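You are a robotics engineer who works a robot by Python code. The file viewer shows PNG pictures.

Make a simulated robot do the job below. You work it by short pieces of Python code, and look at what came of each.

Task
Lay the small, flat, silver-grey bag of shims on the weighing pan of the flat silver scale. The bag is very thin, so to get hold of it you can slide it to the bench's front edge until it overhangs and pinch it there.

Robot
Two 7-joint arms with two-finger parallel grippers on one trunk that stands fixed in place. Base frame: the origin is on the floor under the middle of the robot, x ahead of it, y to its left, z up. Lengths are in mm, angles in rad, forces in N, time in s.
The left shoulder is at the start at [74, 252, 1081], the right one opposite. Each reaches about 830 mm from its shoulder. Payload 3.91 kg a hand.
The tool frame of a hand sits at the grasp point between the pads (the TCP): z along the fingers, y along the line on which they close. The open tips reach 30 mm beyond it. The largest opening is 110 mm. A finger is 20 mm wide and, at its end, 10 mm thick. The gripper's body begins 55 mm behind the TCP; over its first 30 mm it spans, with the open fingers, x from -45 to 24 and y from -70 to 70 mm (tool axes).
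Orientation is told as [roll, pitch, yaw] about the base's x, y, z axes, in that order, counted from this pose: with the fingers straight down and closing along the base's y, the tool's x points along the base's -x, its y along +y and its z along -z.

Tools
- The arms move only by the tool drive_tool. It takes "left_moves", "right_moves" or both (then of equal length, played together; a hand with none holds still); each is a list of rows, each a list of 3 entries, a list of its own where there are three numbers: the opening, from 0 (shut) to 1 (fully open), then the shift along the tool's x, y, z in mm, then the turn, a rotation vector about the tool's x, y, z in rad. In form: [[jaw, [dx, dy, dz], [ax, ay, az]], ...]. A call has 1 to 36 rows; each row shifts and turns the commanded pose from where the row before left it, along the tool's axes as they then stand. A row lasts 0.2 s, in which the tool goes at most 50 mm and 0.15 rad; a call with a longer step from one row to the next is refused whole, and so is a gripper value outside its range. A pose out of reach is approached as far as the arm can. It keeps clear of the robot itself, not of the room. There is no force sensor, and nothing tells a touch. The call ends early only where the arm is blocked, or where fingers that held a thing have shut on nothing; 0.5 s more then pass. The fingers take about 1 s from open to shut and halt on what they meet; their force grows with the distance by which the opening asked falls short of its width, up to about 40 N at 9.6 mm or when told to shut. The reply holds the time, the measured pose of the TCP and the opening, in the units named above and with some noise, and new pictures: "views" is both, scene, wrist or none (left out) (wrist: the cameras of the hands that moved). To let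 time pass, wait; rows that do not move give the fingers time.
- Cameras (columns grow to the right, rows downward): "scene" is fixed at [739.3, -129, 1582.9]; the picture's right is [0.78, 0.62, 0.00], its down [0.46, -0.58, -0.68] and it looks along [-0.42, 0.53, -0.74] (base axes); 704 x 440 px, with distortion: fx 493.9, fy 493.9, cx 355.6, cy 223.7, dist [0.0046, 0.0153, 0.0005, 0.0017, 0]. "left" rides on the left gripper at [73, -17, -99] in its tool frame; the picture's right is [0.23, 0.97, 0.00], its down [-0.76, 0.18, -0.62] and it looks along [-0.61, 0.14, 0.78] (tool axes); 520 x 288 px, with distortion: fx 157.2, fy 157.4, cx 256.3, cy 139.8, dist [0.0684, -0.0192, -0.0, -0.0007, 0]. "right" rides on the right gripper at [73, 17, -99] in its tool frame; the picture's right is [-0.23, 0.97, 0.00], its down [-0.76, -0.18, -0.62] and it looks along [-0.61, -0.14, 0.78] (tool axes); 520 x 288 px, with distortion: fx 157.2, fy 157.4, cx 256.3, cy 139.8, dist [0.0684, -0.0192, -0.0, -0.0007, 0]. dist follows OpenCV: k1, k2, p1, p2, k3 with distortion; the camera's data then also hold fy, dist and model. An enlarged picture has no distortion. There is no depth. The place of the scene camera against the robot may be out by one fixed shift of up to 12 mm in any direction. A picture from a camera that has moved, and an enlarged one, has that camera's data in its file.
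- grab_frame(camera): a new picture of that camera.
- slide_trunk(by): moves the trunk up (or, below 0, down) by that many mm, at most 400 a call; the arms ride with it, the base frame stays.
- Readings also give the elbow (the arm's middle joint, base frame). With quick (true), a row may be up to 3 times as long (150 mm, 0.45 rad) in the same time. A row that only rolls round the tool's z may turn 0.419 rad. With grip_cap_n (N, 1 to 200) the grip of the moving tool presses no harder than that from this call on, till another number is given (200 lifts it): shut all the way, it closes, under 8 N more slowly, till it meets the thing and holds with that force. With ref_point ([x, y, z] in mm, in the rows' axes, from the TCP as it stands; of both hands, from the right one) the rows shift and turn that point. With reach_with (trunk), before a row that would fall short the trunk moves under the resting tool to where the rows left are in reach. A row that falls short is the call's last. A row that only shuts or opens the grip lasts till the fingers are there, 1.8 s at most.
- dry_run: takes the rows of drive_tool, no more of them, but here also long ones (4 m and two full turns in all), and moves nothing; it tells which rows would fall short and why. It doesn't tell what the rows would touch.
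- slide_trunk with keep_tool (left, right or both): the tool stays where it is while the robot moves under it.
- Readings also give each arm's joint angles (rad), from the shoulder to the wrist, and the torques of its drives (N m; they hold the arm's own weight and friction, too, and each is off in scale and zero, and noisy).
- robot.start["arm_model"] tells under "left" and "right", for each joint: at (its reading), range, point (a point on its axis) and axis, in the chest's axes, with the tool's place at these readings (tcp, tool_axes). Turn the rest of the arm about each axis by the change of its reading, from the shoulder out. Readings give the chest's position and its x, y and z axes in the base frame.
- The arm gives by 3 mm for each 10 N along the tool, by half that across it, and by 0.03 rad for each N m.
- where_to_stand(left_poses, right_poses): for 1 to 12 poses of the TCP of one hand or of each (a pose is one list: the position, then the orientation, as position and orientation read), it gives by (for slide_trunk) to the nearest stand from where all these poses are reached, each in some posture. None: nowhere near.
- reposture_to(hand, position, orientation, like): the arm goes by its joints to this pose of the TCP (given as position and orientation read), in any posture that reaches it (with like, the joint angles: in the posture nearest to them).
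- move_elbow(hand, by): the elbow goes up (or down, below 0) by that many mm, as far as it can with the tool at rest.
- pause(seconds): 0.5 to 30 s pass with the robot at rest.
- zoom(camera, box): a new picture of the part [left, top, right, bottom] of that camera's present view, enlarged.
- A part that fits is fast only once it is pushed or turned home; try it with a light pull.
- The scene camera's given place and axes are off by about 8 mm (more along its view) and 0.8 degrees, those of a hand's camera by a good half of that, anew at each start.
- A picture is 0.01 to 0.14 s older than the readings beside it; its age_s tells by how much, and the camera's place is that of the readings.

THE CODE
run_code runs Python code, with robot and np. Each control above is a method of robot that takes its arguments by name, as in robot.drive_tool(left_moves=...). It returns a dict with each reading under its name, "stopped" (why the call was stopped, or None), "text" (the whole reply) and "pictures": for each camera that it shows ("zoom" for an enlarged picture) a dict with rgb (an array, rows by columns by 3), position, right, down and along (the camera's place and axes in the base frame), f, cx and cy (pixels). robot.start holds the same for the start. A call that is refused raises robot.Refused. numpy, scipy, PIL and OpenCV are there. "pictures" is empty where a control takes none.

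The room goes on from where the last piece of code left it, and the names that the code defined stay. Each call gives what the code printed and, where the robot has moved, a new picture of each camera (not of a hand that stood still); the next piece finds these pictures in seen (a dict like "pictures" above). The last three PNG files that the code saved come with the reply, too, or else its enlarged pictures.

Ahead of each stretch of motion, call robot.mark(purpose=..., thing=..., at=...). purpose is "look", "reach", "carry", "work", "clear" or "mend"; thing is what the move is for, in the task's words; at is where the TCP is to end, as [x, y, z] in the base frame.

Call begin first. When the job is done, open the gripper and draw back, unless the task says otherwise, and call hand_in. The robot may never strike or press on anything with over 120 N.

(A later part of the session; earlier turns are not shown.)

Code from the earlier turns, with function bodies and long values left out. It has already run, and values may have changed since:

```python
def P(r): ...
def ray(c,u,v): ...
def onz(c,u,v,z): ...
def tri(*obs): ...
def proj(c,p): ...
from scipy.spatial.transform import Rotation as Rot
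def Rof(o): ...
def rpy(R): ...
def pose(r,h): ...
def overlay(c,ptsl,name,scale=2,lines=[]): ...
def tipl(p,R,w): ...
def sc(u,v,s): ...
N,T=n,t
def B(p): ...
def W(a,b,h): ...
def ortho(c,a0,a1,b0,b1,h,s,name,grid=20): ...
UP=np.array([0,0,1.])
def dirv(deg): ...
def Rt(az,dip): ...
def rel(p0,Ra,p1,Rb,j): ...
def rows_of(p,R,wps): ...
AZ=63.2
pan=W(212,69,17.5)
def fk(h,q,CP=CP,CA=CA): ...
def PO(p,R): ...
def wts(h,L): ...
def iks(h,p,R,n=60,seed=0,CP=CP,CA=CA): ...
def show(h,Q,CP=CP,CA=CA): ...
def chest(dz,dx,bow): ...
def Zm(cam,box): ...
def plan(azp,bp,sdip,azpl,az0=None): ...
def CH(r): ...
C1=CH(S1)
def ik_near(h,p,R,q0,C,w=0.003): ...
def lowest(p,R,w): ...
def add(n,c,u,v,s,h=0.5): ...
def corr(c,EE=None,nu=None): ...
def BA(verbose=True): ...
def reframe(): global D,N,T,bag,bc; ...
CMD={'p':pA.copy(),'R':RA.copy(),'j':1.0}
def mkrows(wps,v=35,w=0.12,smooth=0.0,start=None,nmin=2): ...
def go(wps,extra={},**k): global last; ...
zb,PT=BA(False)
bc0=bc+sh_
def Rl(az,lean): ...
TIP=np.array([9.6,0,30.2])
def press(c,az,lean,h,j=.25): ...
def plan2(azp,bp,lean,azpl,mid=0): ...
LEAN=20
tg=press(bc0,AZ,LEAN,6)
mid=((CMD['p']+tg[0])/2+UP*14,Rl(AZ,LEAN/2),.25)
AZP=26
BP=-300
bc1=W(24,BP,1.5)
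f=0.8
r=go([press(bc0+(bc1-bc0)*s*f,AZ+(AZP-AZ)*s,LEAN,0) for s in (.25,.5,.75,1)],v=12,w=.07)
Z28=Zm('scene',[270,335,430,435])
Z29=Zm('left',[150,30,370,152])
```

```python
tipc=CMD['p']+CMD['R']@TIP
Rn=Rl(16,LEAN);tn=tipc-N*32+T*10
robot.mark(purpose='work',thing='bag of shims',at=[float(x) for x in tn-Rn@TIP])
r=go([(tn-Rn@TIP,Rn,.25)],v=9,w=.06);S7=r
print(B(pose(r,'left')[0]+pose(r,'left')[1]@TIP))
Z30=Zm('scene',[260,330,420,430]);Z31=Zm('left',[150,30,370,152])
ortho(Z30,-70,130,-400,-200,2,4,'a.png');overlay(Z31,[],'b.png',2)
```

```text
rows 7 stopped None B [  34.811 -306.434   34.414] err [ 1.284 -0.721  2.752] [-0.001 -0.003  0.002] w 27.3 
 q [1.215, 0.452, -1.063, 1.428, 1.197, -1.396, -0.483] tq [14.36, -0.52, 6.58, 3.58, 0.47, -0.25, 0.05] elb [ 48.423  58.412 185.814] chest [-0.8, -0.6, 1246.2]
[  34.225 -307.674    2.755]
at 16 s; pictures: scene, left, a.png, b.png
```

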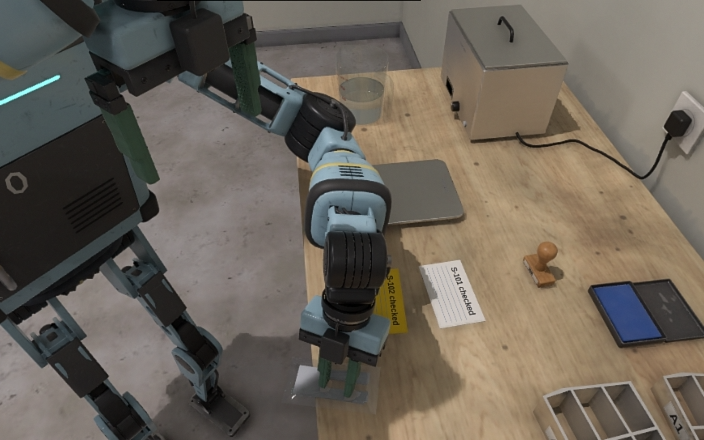

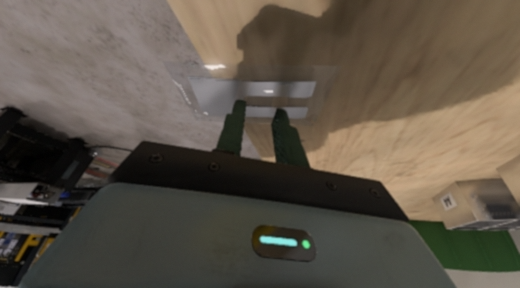

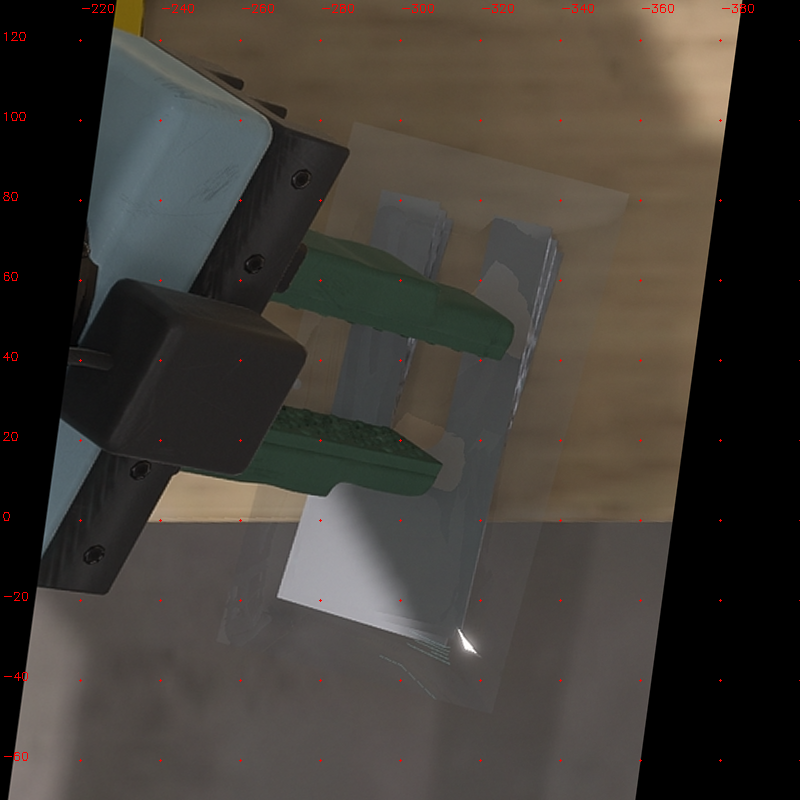

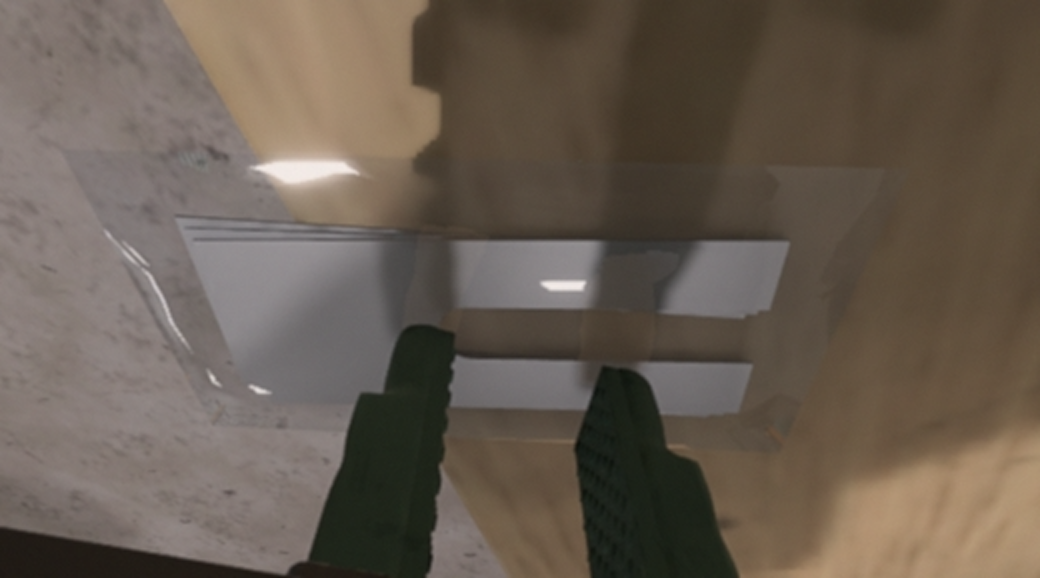

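```python
bc1=W(25.6,-305.5,1.5);AZP=30.4;a1=dirv(AZP);end=bc1-a1*67
def tipp(t,R,j): return (t-R[:,2]*30,R,j)
def swing(m1,m2,azp,back=22):
    a=dirv(azp)
    return [(CMD['p']+UP*22,CMD['R'],.25),
      tipp(end+a*25+UP*42,Rt(m1,62)@Rot.from_euler('y',-.2).as_matrix(),.27),
      tipp(end-a*back+UP*36,Rt(m2,30),.29),
      tipp(end-a*(back+5)+UP*10,Rt(azp-3,9),.3),
      tipp(end-a*(back-6),Rt(azp,0),.3)]
def after(azp,azpl):
    g=end
    return [(g,Rt(azp,0),.3),(g+UP*70,Rt(azp,0),.3),
     (pan-dirv(azpl)*60+UP*90,Rt(azpl,20),.3),(pan-dirv(azpl)*60+UP*40,Rt(azpl,20),.3),(pan-dirv(azpl)*110+UP*30,Rt(azpl,30),.3)]
for a in ((10,10,30),(5,5,30),(0,5,30),(15,20,30),(10,10,26),(5,5,26),(15,18,26),(15,18,22)):
    rows,path=mkrows(swing(*a),v=20,w=.11,smooth=.8)
    cl=[(round(float((lowest(p,R,j*110)-end)@a1)),round(float(lowest(p,R,j*110)[2]-zb))) for p,R,j in path]
    print(a,len(rows),robot.dry_run(left_moves=rows+rows_of(*path[-1][:2],after(a[2],25)))['text'])
print(cl)
for p in (end-a1*46,end):
    print('pose');show('left',[q for q in iks('left',p,Rt(30,0),50,1,*C1) if q[5]<0],*C1)
```

```text
(10, 10, 30) 20 every row is in reach
(5, 5, 30) 21 every row is in reach
(0, 5, 30) 21 every row is in reach
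(15, 20, 30) 19 every row is in reach
(10, 10, 26) 20 every row is in reach
(5, 5, 26) 20 every row is in reach
(15, 18, 26) 19 every row is in reach
(15, 18, 22) 19 every row is in reach
[(52, 6), (51, 15), (45, 21), (36, 24), (27, 25), (17, 27), (9, 28), (1, 27), (-6, 24), (-13, 21), (-20, 18), (-26, 16), (-30, 11), (-135, -5), (-133, -23), (-127, -41), (-119, -55), (-111, -64), (-106, -69)]
pose
   [ 0.3  -0.14 -0.86  1.45 -1.58 -1.39 -0.05] marg 0.26 elb [ 70. 183. 920.] [-242.   80.   17.]
   [ 0.24 -0.19 -0.78  1.45 -1.67 -1.31 -0.04] marg 0.21 elb [ 53. 168. 921.] [-264.   81.   19.]
   [ 0.44 -0.04 -1.05  1.45 -1.39 -1.57 -0.03] marg 0.36 elb [111. 212. 924.] [-193.   72.   21.]
   [ 0.1  -0.37 -0.54  1.45 -1.96 -1.07  0.02] marg 0.03 elb [ 13. 116. 938.] [-330.   73.   36.]
   [ 0.09 -0.39 -0.52  1.45 -1.98 -1.05  0.03] marg 0.01 elb [ 10. 112. 940.] [-335.   72.   38.]
   [ 0.08 -0.39 -0.51  1.45 -1.99 -1.04  0.04] marg 0.01 elb [  9. 110. 941.] [-336.   71.   38.]
   [ 0.08 -0.4  -0.51  1.45 -2.   -1.03  0.04] marg 0.00 elb [  8. 109. 942.] [-338.   71.   39.]
   [ 0.08 -0.4  -0.5   1.45 -2.   -1.03  0.04] marg 0.00 elb [  8. 109. 942.] [-338.   71.   39.]
   [ 0.08 -0.4  -0.5   1.45 -2.   -1.03  0.04] marg 0.00 elb [  8. 108. 942.] [-338.   71.   39.]
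   [ 0.7   0.06 -1.4   1.45 -1.05 -1.86  0.07] marg 0.15 elb [184. 241. 952.] [-121.   40.   49.]
   [ 0.85  0.07 -1.58  1.45 -0.85 -1.98  0.17] marg 0.02 elb [220. 245. 975.] [-92.  17.  73.]
pose
   [ 0.34 -0.14 -0.75  1.41 -1.57 -1.29 -0.04] marg 0.26 elb [ 87. 185. 923.] [-229.   69.   20.]
   [ 0.43 -0.06 -0.9   1.41 -1.43 -1.42 -0.03] marg 0.34 elb [113. 209. 925.] [-193.   68.   23.]
   [ 0.48 -0.03 -0.96  1.41 -1.36 -1.47 -0.02] marg 0.38 elb [126. 219. 928.] [-178.   65.   25.]
   [ 0.49 -0.01 -0.99  1.41 -1.34 -1.5  -0.01] marg 0.39 elb [131. 222. 929.] [-171.   64.   27.]
   [ 0.21 -0.32 -0.51  1.41 -1.85 -1.05 -0.  ] marg 0.08 elb [ 48. 133. 932.] [-293.   60.   29.]
   [ 0.17 -0.39 -0.42  1.41 -1.96 -0.97  0.03] marg 0.01 elb [ 37. 113. 940.] [-315.   53.   37.]
   [ 0.17 -0.4  -0.41  1.41 -1.96 -0.97  0.03] marg 0.01 elb [ 37. 113. 940.] [-315.   53.   37.]
   [ 0.17 -0.4  -0.41  1.41 -1.97 -0.96  0.03] marg 0.00 elb [ 37. 112. 940.] [-316.   53.   38.]
   [ 0.17 -0.4  -0.41  1.41 -1.97 -0.96  0.04] marg 0.00 elb [ 36. 111. 941.] [-317.   53.   38.]
   [ 0.69  0.08 -1.27  1.41 -1.08 -1.72  0.07] marg 0.29 elb [184. 250. 952.] [-114.   46.   49.]
   [ 0.76  0.1  -1.37  1.41 -0.98 -1.78  0.11] marg 0.22 elb [202. 255. 963.] [-98.  37.  60.]
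   [ 0.96  0.11 -1.64  1.41 -0.7  -1.94  0.26] marg 0.06 elb [248. 259. 999.] [-62.   7.  96.]
   [ 1.04  0.1  -1.74  1.41 -0.58 -1.99  0.33] marg 0.01 elb [ 264.  256. 1015.] [-53.  -6. 112.]
   [ 1.57 -0.25 -2.55  1.41  0.55 -2.01  1.09] marg 0.00 elb [ 327.  154. 1153.] [ -81. -123.  250.]
   [ 1.58 -0.26 -2.56  1.41  0.57 -2.    1.1 ] marg 0.00 elb [ 326.  150. 1155.] [ -84. -125.  253.]
at 16 s; pictures: scene
```

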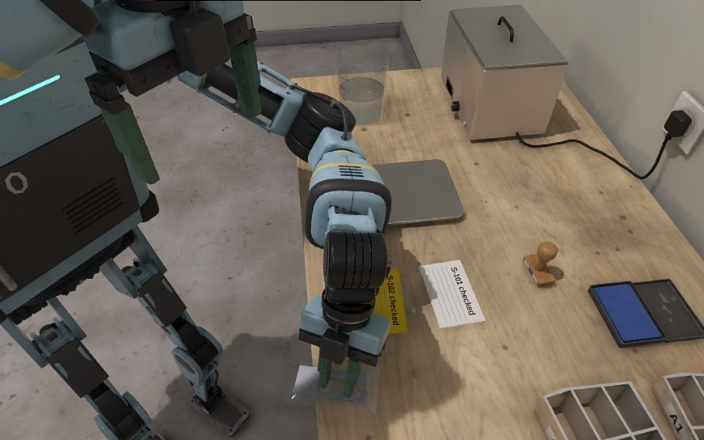

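```python
robot.mark(purpose='reach',thing='bag of shims',at=[float(x) for x in end])
r=go(swing(12,15,30),v=20,w=.11,smooth=.8);S8=r
Z32=Zm('scene',[220,325,400,437]);Z33=Zm('left',[170,20,390,142])
overlay(corr(Z32),[],'a.png',2,tipl(*pose(r,'left'),r['left_grip_width']));overlay(corr(Z33),[end],'b.png',3,tipl(*pose(r,'left'),r['left_grip_width'])+[(W(0,-200,0),W(0,-500,0))])
ortho(Z32,-90,110,-400,-200,2,4,'c.png');
```

```text
rows 20 stopped None B [ -85.063 -275.548    2.814] err [-1.711 -0.331  1.314] [ 0.004  0.002 -0.003] w 33.8 
 q [0.85, 0.072, -1.581, 1.459, -0.853, -1.986, 0.162] tq [11.91, -7.26, 8.05, 5.32, -1.16, -0.08, 0.0] elb [-90.802  18.336  74.914] chest [-0.6, -0.6, 1246.3]
at 21 s; pictures: scene, left, a.png, b.png, c.png
```

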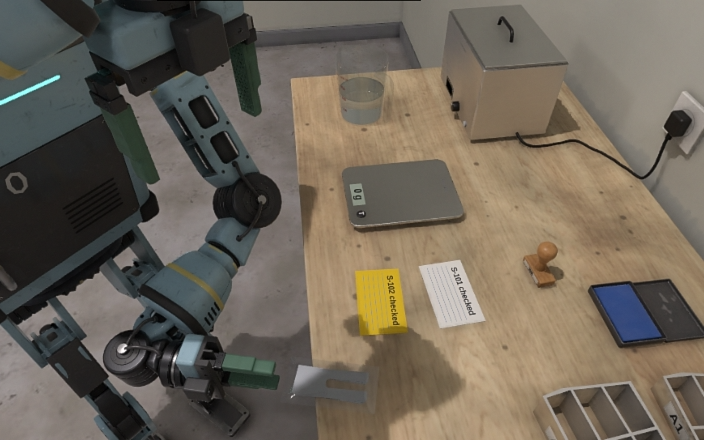

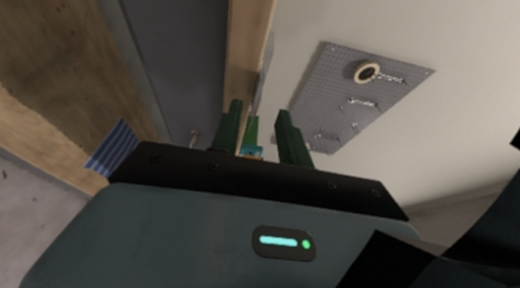

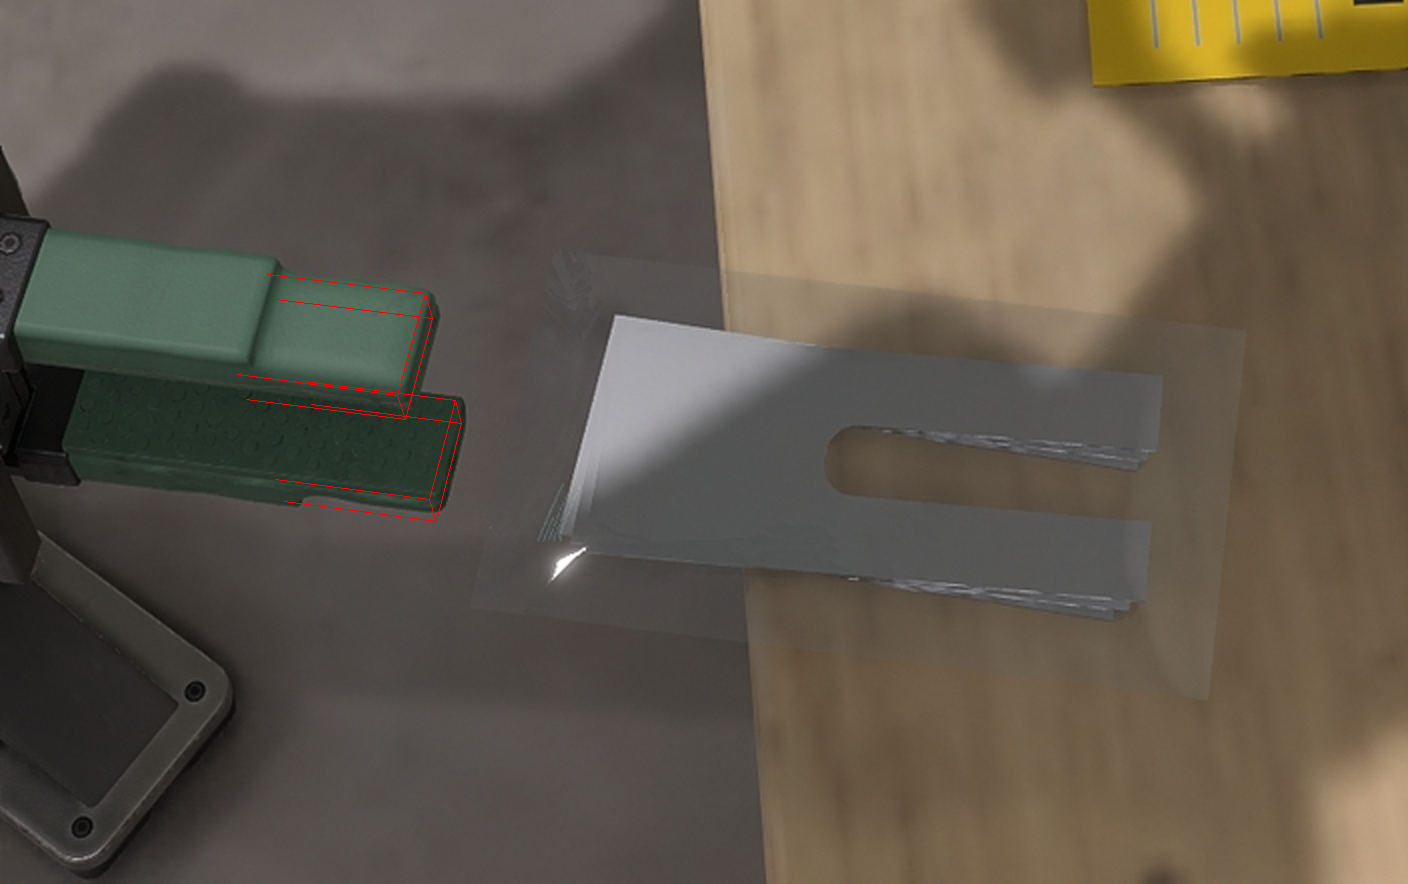

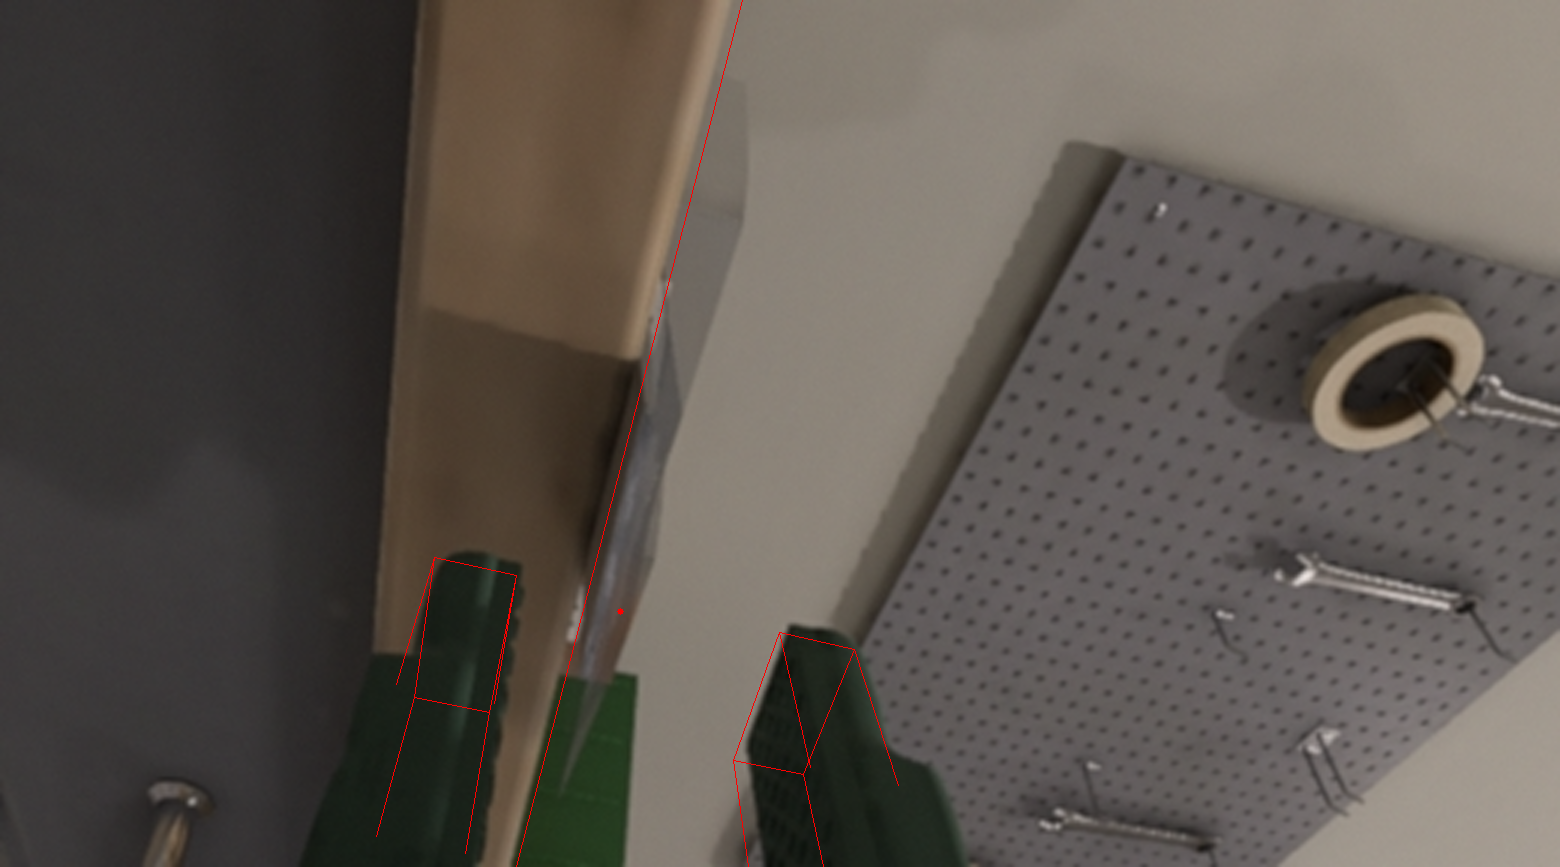

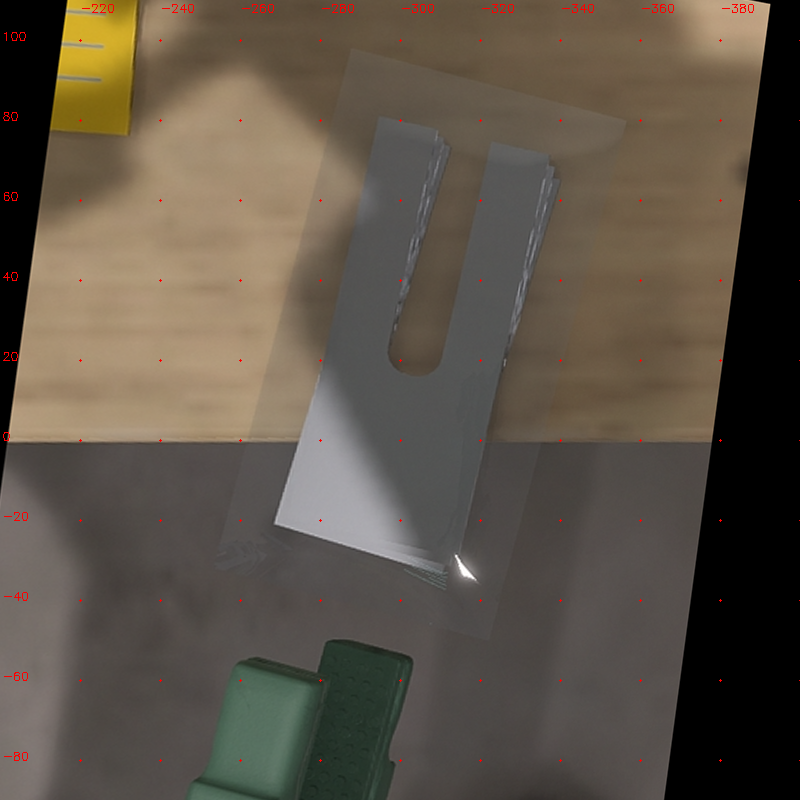

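```python
G=end+a1*2-UP*0.6
robot.mark(purpose='reach',thing='bag of shims',at=[float(x) for x in G])
r=go([(G,Rt(30,0),.22)],v=14);S9=r
Z34=Zm('scene',[220,325,400,437]);Z35=Zm('left',[170,20,390,142])
ortho(Z34,-90,110,-400,-200,2,4,'a.png');overlay(Z35,[],'b.png',2)
```

```text
rows 6 stopped None B [ -36.083 -288.851    0.814] err [ 0.727  0.957 -0.086] [ 0.003  0.003 -0.003] w 25.7 
 q [0.75, 0.096, -1.346, 1.405, -0.997, -1.763, 0.103] tq [13.13, -7.53, 7.03, 6.55, -1.14, -0.04, -0.03] elb [-98.967  40.977  56.214] chest [-0.9, -0.5, 1246.5]
at 22 s; pictures: scene, left, a.png, b.png
```

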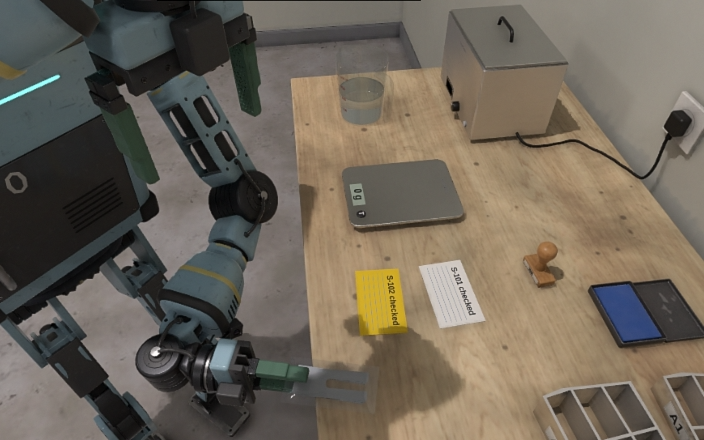

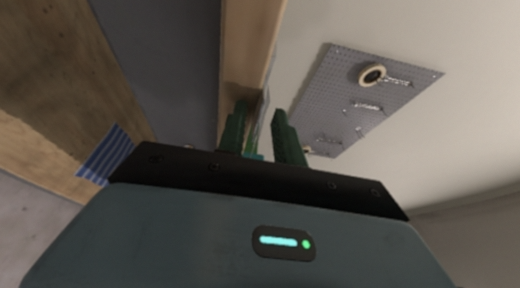

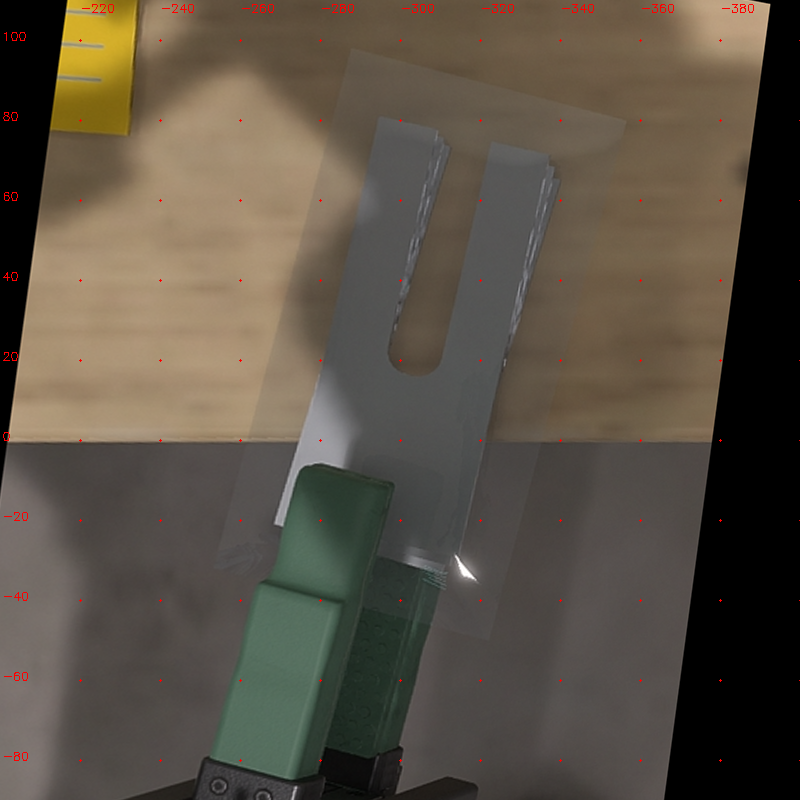

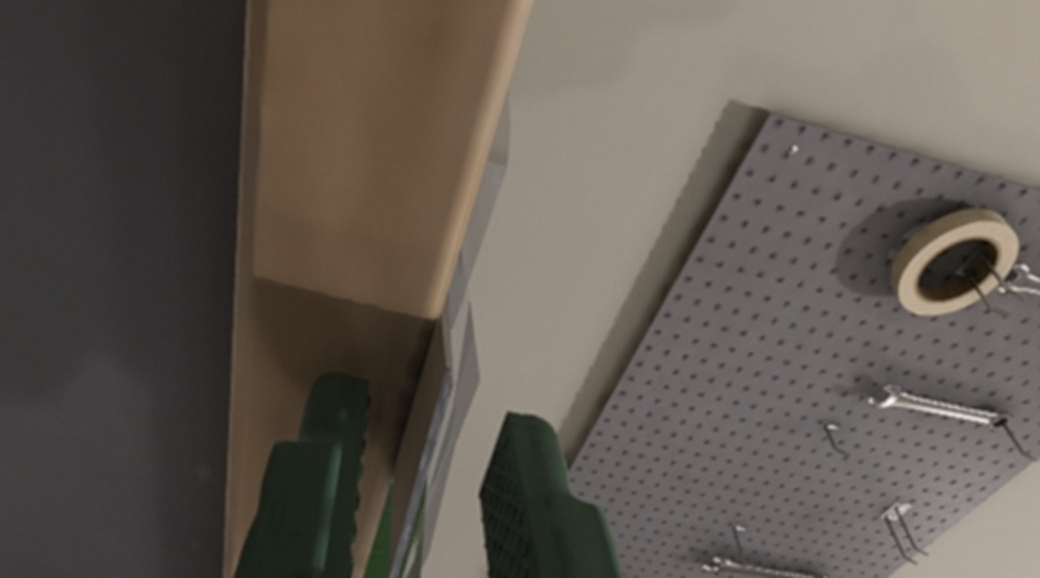

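```python
r=robot.drive_tool(left_moves=[[0.1,[0,0.8,0],[0,0,0]],[0,[0,0,0],[0,0,0]]]);last=r;S10=r
CMD['p']=CMD['p']+UP*.8;CMD['j']=0.
print(r['text'],B(pose(r,'left')[0]))
Z36=Zm('scene',[220,325,400,437]);Z37=Zm('left',[170,20,390,142])
ortho(Z36,-90,110,-400,-200,2,4,'a.png');overlay(Z37,[],'b.png',2)
Z38=Zm('scene',[320,140,480,240]);print({k:B(PT[k]) for k in ('T','d1','d2','d3','d4')})
ortho(Z38,20,330,-30,250,17,3,'c.png');
```

```text
clock: 23.1
left_position: [476.2, 67.7, 903.2]
left_orientation: [1.57, 0.004, -1.05]
left_grip_width: 5.4
left_joint angles: [0.752, 0.096, -1.344, 1.41, -0.997, -1.765, 0.099]
left_joint torques: [12.9, -6.75, 7.13, 6.78, -1.27, -0.07, -0.02]
left_elbow: [198.0, 252.8, 959.3]
right_position: [426.0, 72.7, 1342.8]
right_orientation: [0.003, 0.003, 0.003]
right_grip_width: 110.0
right_joint angles: [2.232, -0.138, -1.258, 0.962, -1.307, 2.014, -1.909]
right_joint torques: [18.7, 3.69, 5.72, -1.78, 0.01, -0.09, -0.05]
right_elbow: [307.2, -177.2, 1394.5]
left joints allow a turn about the tool's z of: [3.316, -2.967]
trunk travel left (down, up): [-495.0, 19.0]
chest position: [-0.8, -0.6, 1246.5]
chest axes: [[0.9788, 0.0, -0.205], [0.0, 1.0, 0.0], [0.205, 0.0, 0.9788]] [ -36.862 -289.486    0.714]
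{'T': array([112.334,  12.751,  17.489]), 'd1': array([101.086,  96.543,  16.908]), 'd2': array([124.382,  96.592,  16.776]), 'd3': array([124.613,  37.568,  16.514]), 'd4': array([100.913,  37.912,  16.326])}
at 23 s; pictures: scene, left, a.png, b.png, c.png
```

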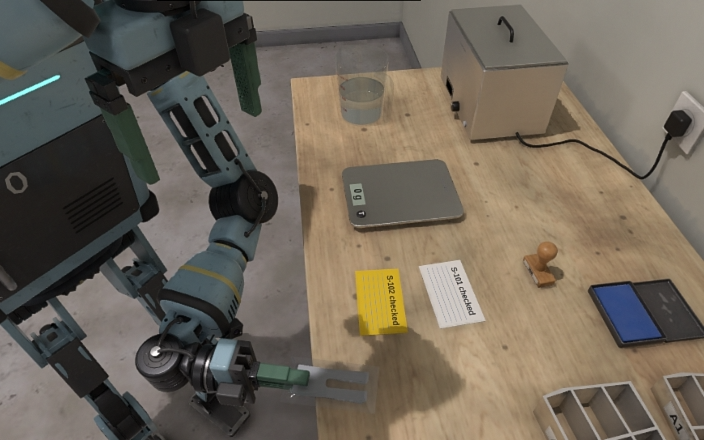

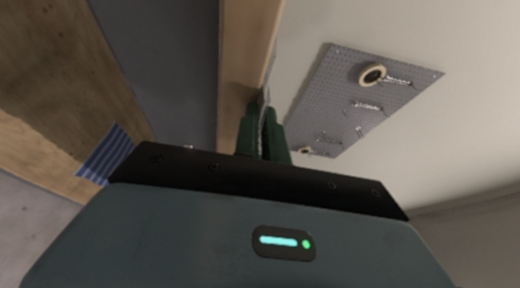

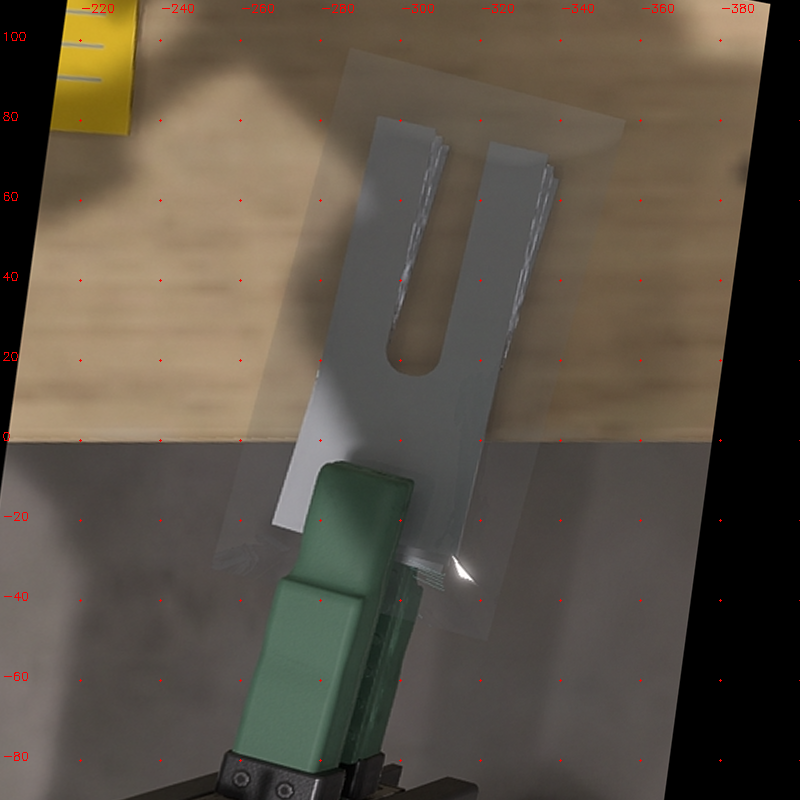

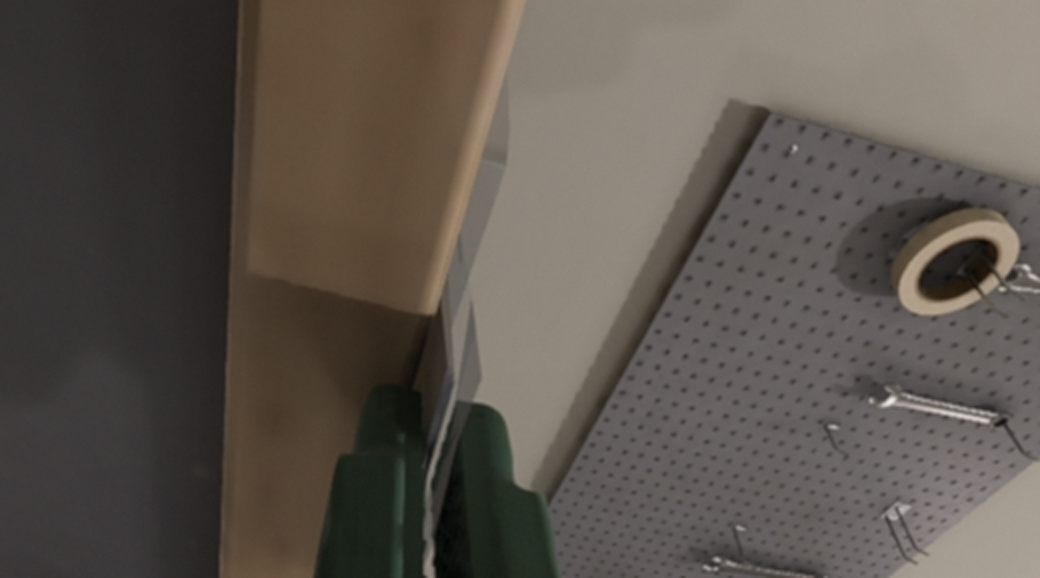

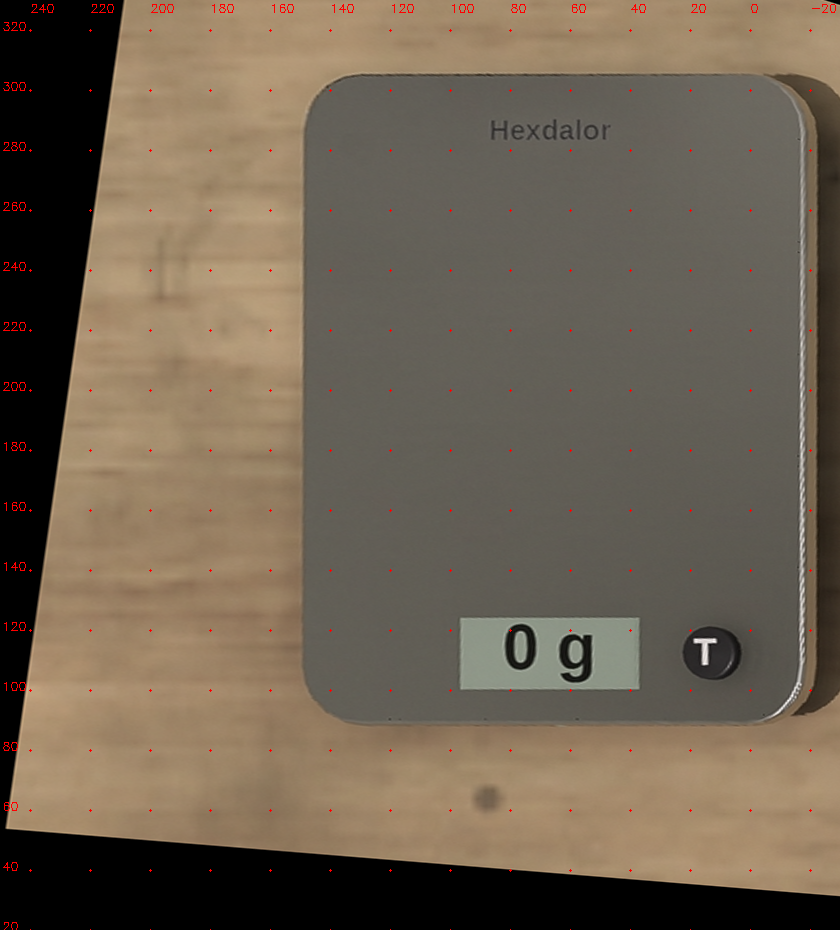

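```python
HPAN=17;FAR=np.array([0,-2.7,130.])
def farp(az,dip,h,ctr=(217,65)):
    R=Rt(az,dip);f=W(*ctr,HPAN+h)+dirv(az)*67;return (f-R@FAR,R,0.)
def lowpad(pt,az,dip,j,zt=-4):
    R=Rt(az,dip);return (pt-R@np.array([0,-j*55,zt]),R,j)
def carry(az):
    return [(CMD['p']+UP*60,CMD['R'],0.),(W(20,-160,115),Rt(22,10),0.),farp(az,23,45),farp(az,25,12)]
def lay(az,ctr=(217,65)):
    d=dirv(az);f=W(*ctr,HPAN)+d*67
    return [farp(az,25,0),lowpad(f-d*126+UP*46,az,30,.2),lowpad(f-d*129.5+UP*35,az,43,.33),lowpad(f-d*175+UP*36,az,46,.33),lowpad(f-d*185+UP*110-T*70,az-10,46,.5)]
for az in (10,20,30,38,45):
    rows,path=mkrows(carry(az),v=32,w=.1,smooth=1.2)
    print(az,len(rows),robot.dry_run(left_moves=rows+rows_of(*path[-1][:2],lay(az)))['text'])
    print([round(float(np.linalg.norm(p-R[:,2]*190-[19,252,1242]))) for p,R,j in lay(az)])
for p,R,j in path+lay(az): print(np.round(B(p)),'far',np.round(B(p+R@FAR)),'low',np.round(B(lowest(p,R,j*110))))
```

```text
10 20 every row is in reach
[324, 323, 329, 299, 280]
20 20 every row is in reach
[307, 306, 315, 281, 263]
30 19 every row is in reach
[299, 299, 309, 272, 258]
38 19 every row is in reach
[301, 300, 310, 273, 263]
45 19 every row is in reach
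[307, 306, 315, 281, 273]
[ -37. -289.   14.] far [  88. -323.   11.] low [-102. -318.  -56.]
[ -36. -286.   31.] far [  89. -321.   28.] low [-101. -315.  -39.]
[ -33. -279.   50.] far [  92. -314.   45.] low [ -99. -307.  -19.]
[ -26. -263.   67.] far [  99. -300.   60.] low [ -94. -290.   -1.]
[ -16. -241.   81.] far [ 107. -281.   69.] low [ -86. -265.   14.]
[  -4. -215.   92.] far [ 117. -258.   76.] low [ -78. -237.   28.]
[   8. -189.  102.] far [ 128. -234.   82.] low [ -68. -208.   40.]
[  21. -162.  109.] far [ 140. -208.   85.] low [ -32. -116.   49.]
[  36. -136.  113.] far [ 155. -180.   85.] low [-19. -91.  55.]
[  52. -110.  115.] far [ 172. -149.   83.] low [ -6. -67.  59.]
[ 69. -84. 115.] far [ 190. -118.   80.] low [  7. -43.  61.]
[ 86. -58. 115.] far [207. -86.  77.] low [ 21. -20.  63.]
[102. -32. 115.] far [224. -54.  74.] low [34.  4. 65.]
[119.  -6. 115.] far [240. -23.  70.] low [48. 27. 66.]
[135.  19. 114.] far [256.   8.  67.] low [62. 49. 68.]
[150.  41. 112.] far [269.  35.  61.] low [74. 68. 67.]
[160.  56. 105.] far [278.  53.  51.] low [82. 81. 62.]
[165.  63.  96.] far [283.  62.  40.] low [86. 87. 54.]
[167.  65.  86.] far [284.  65.  29.] low [88. 20. 46.]
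[167.  65.  74.] far [284.  65.  17.] low [88. 20. 34.]
[167.  65.  71.] far [278.  65.   3.] low [182.  55.  37.]
[170.  65.  63.] far [263.  65. -28.] low [173.  55.  21.]
[125.  65.  63.] far [213.  65. -33.] low [125.  55.  22.]
[121.  -9. 143.] far [208. -24.  48.] low [113. -18.  96.]
at 23 s; pictures: scene
```

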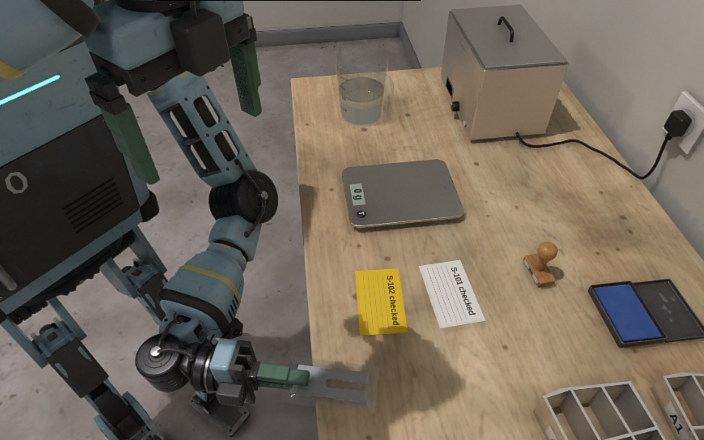

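```python
Z39=Zm('scene',[290,35,440,129])
def circ(a,b,h,rad): return [W(a+rad*np.cos(t),b+rad*np.sin(t),h) for t in np.linspace(0,2*np.pi,24)]
overlay(corr(Z39),circ(161,360,0,50)+circ(161,360,160,57),'a.png',2)
C3=CH(last)
def jugd(p):
    a,b,h=B(p);return np.hypot(max(0,np.hypot(a-161,b-360)-60),max(0,h-170))
def sim(path,q):
    out=[]
    for p,R,j in path:
        q,e=ik_near('left',p,R,q,C3);out.append(q)
    return out
print('check',sim([(G,Rt(30,0),0)],np.array(S8['left_joint angles']))[-1],S9['left_joint angles'])
for az in (20,30,45):
    rows,path=mkrows(carry(az),v=32,w=.1,smooth=1.2)
    print(az)
    for q in sim(path+lay(az),np.array(last['left_joint angles']))[8::2]:
        J=fk('left',q,*C3)[2];print(np.round(q,2),np.round(B(J[3])),round(jugd(J[3])))
    Q=[q for q in iks('left',*farp(az,25,0)[:2],40,1,*C3) if q[5]<0]
    print(sorted([(round(jugd(fk('left',q,*C3)[2][3])),np.round(B(fk('left',q,*C3)[2][3])).tolist()) for q in Q])[:4])
```

```text
check [ 0.891  0.114 -1.535  1.406 -0.804 -1.881  0.202] [0.75, 0.096, -1.346, 1.405, -0.997, -1.763, 0.103]
20
[ 0.7   0.71 -1.16  2.32 -0.67 -1.76 -0.18] [  7. 203. 107.] 160
[ 0.65  0.93 -1.09  2.42 -0.54 -1.68 -0.09] [ 23. 266. 147.] 107
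[ 0.73  1.2  -1.19  2.46 -0.42 -1.57  0.12] [ 41. 319. 219.] 83
[ 0.93  1.47 -1.43  2.46 -0.36 -1.36  0.31] [ 34. 364. 295.] 142
[ 0.94  1.67 -1.46  2.44 -0.33 -1.14  0.4 ] [  7. 400. 344.] 200
[ 0.92  1.71 -1.48  2.38 -0.35 -1.03  0.45] [ -0. 407. 355.] 214
[ 0.9   1.68 -1.51  2.33 -0.39 -1.03  0.48] [  5. 402. 345.] 202
[ 0.94  1.7  -1.36  2.31  0.2  -0.87  0.1 ] [  4. 403. 354.] 211
[ 1.19  1.7  -1.27  2.46  0.66 -0.98 -0.3 ] [  1. 405. 356.] 214
[(196, [-8.0, 414.0, 327.0]), (200, [-0.0, 407.0, 338.0]), (204, [9.0, 398.0, 350.0]), (204, [9.0, 398.0, 350.0])]
30
[ 0.7   0.72 -1.15  2.33 -0.65 -1.78 -0.17] [  8. 209. 110.] 155
[ 0.63  0.94 -1.07  2.42 -0.52 -1.72 -0.08] [ 23. 269. 147.] 106
[ 0.67  1.19 -1.1   2.46 -0.38 -1.64  0.11] [ 37. 320. 213.] 82
[ 0.85  1.44 -1.31  2.46 -0.26 -1.49  0.3 ] [ 36. 360. 287.] 134
[ 0.83  1.59 -1.32  2.43 -0.22 -1.34  0.39] [ 20. 385. 325.] 176
[ 0.82  1.59 -1.34  2.39 -0.22 -1.28  0.42] [ 19. 387. 326.] 177
[ 0.82  1.59 -1.34  2.36 -0.12 -1.23  0.38] [ 20. 385. 324.] 175
[ 0.86  1.66 -1.3   2.46  0.24 -1.17  0.24] [ 11. 395. 345.] 198
[(169, [20.0, 385.0, 317.0]), (169, [20.0, 385.0, 317.0]), (169, [21.0, 384.0, 318.0]), (170, [21.0, 384.0, 319.0])]
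45
[ 0.7   0.68 -1.15  2.3  -0.68 -1.81 -0.18] [  4. 197. 103.] 166
[ 0.64  0.84 -1.05  2.38 -0.56 -1.82 -0.11] [ 16. 246. 128.] 125
[ 0.58  1.01 -0.95  2.43 -0.42 -1.81 -0.01] [ 23. 292. 163.] 93
[ 0.52  1.2  -0.85  2.44 -0.25 -1.76  0.12] [ 28. 333. 210.] 86
[ 0.47  1.33 -0.81  2.4  -0.13 -1.69  0.25] [ 28. 357. 249.] 108
[ 0.44  1.35 -0.82  2.36 -0.11 -1.64  0.29] [ 26. 360. 252.] 111
[ 0.44  1.35 -0.81  2.34 -0.02 -1.59  0.29] [ 26. 360. 253.] 112
[ 0.47  1.39 -0.76  2.43  0.33 -1.58  0.27] [ 29. 364. 269.] 123
[(114, [-9.0, 371.0, 197.0]), (183, [79.0, 292.0, 347.0]), (186, [-85.0, 361.0, 112.0]), (433, [-272.0, 123.0, 11.0])]
at 23 s; pictures: a.png
```

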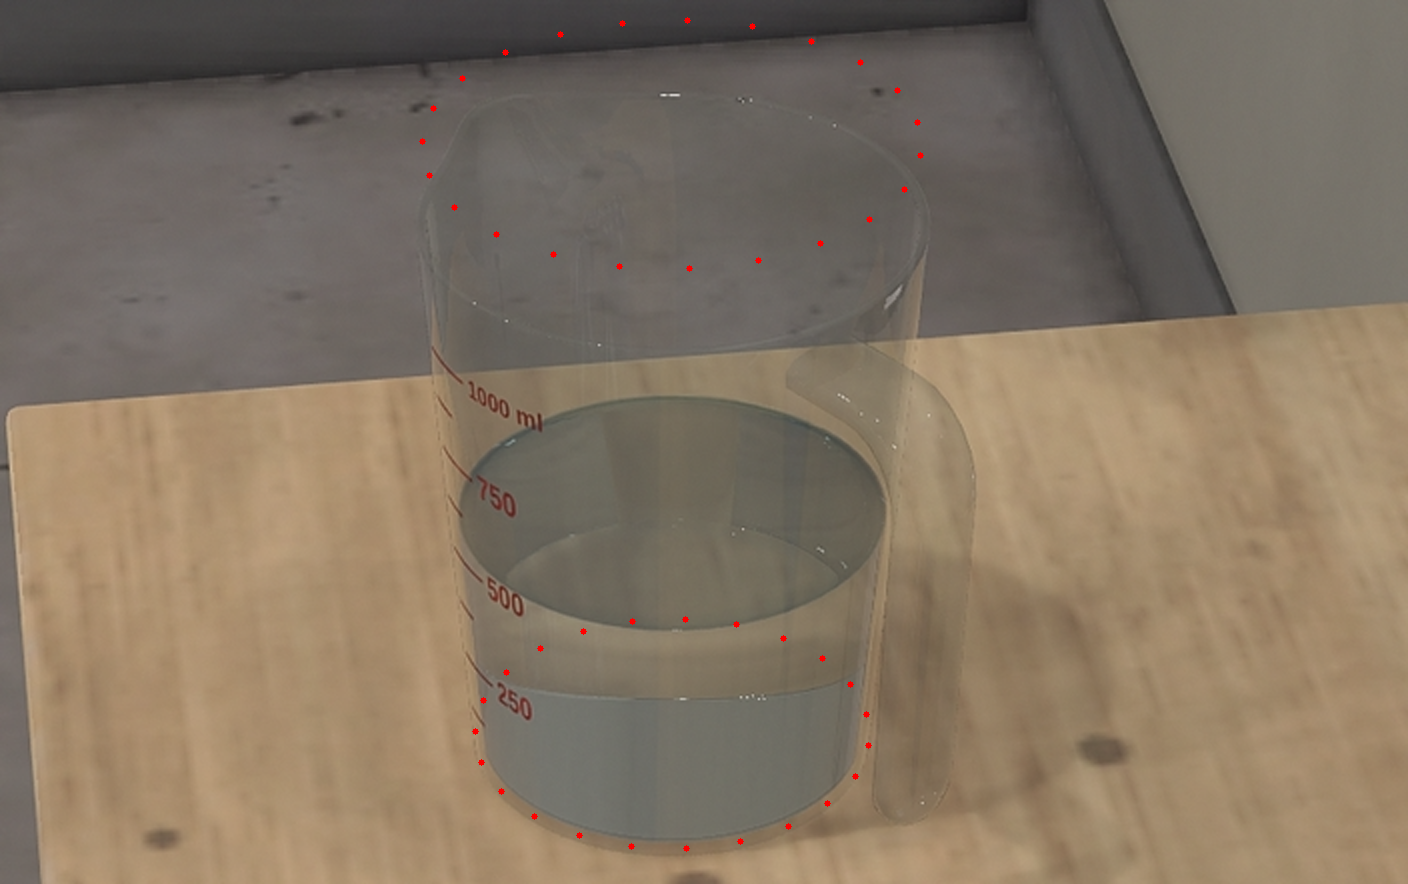

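```python
AZL=45
def carry(az):
    return [(CMD['p']+UP*65,CMD['R'],0.),(W(55,-175,115),Rt(32,11),0.),farp(az,23,40),farp(az,25,9)]
rows,path=mkrows(carry(AZL),v=32,w=.1,smooth=1.2)
lows=[B(lowest(p,R,0)) for p,R,j in path];print(np.round(lows[:9]))
d=robot.dry_run(left_moves=rows+rows_of(*path[-1][:2],lay(AZL)))['text'];print(d)
if 'every row' in d and all(l[2]>20 or l[0]<-50 for l in lows):
    robot.mark(purpose='carry',thing='bag of shims',at=[float(x) for x in farp(AZL,25,0)[0]])
    r=go(carry(AZL),v=32,w=.1,smooth=1.2);S11=r
    Z40=Zm('scene',[310,125,480,231]);Z41=Zm('left',[150,0,390,133])
    p,R=pose(r,'left');cs=[p+R@[x,0,z] for x,z in ((35,-4),(35,130),(-35,130),(-35,-4))];BL=[(cs[i],cs[(i+1)%4]) for i in range(4)]
    ps=[W(a,b,HPAN) for a,b in ((89,-18),(305,-18),(305,149),(89,149))];PL=[(ps[i],ps[(i+1)%4]) for i in range(3)]
    overlay(corr(Z40),[],'a.png',2,BL);overlay(corr(Z41),[],'b.png',3,BL+PL)
```

```text
[[ -84. -251.  -56.]
 [ -83. -250.  -39.]
 [ -79. -244.  -18.]
 [ -70. -231.    0.]
 [ -57. -212.   15.]
 [ -42. -190.   28.]
 [ -27. -167.   40.]
 [ -12. -143.   49.]
 [   1. -117.   55.]]
every row is in reach
rows 19 stopped None B [166.804  65.429  84.414] err [-0.611 -0.121  1.027] [-0.002  0.003  0.001] w 5.4 
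 q [0.0, 1.096, -0.264, 2.361, -0.229, -1.588, -0.012] tq [5.71, 12.7, 10.31, 5.13, -1.13, -0.01, -0.04] elb [-24.668 373.266 177.314] chest [-0.2, -0.5, 1245.9]
at 27 s; pictures: scene, left, a.png, b.png
```

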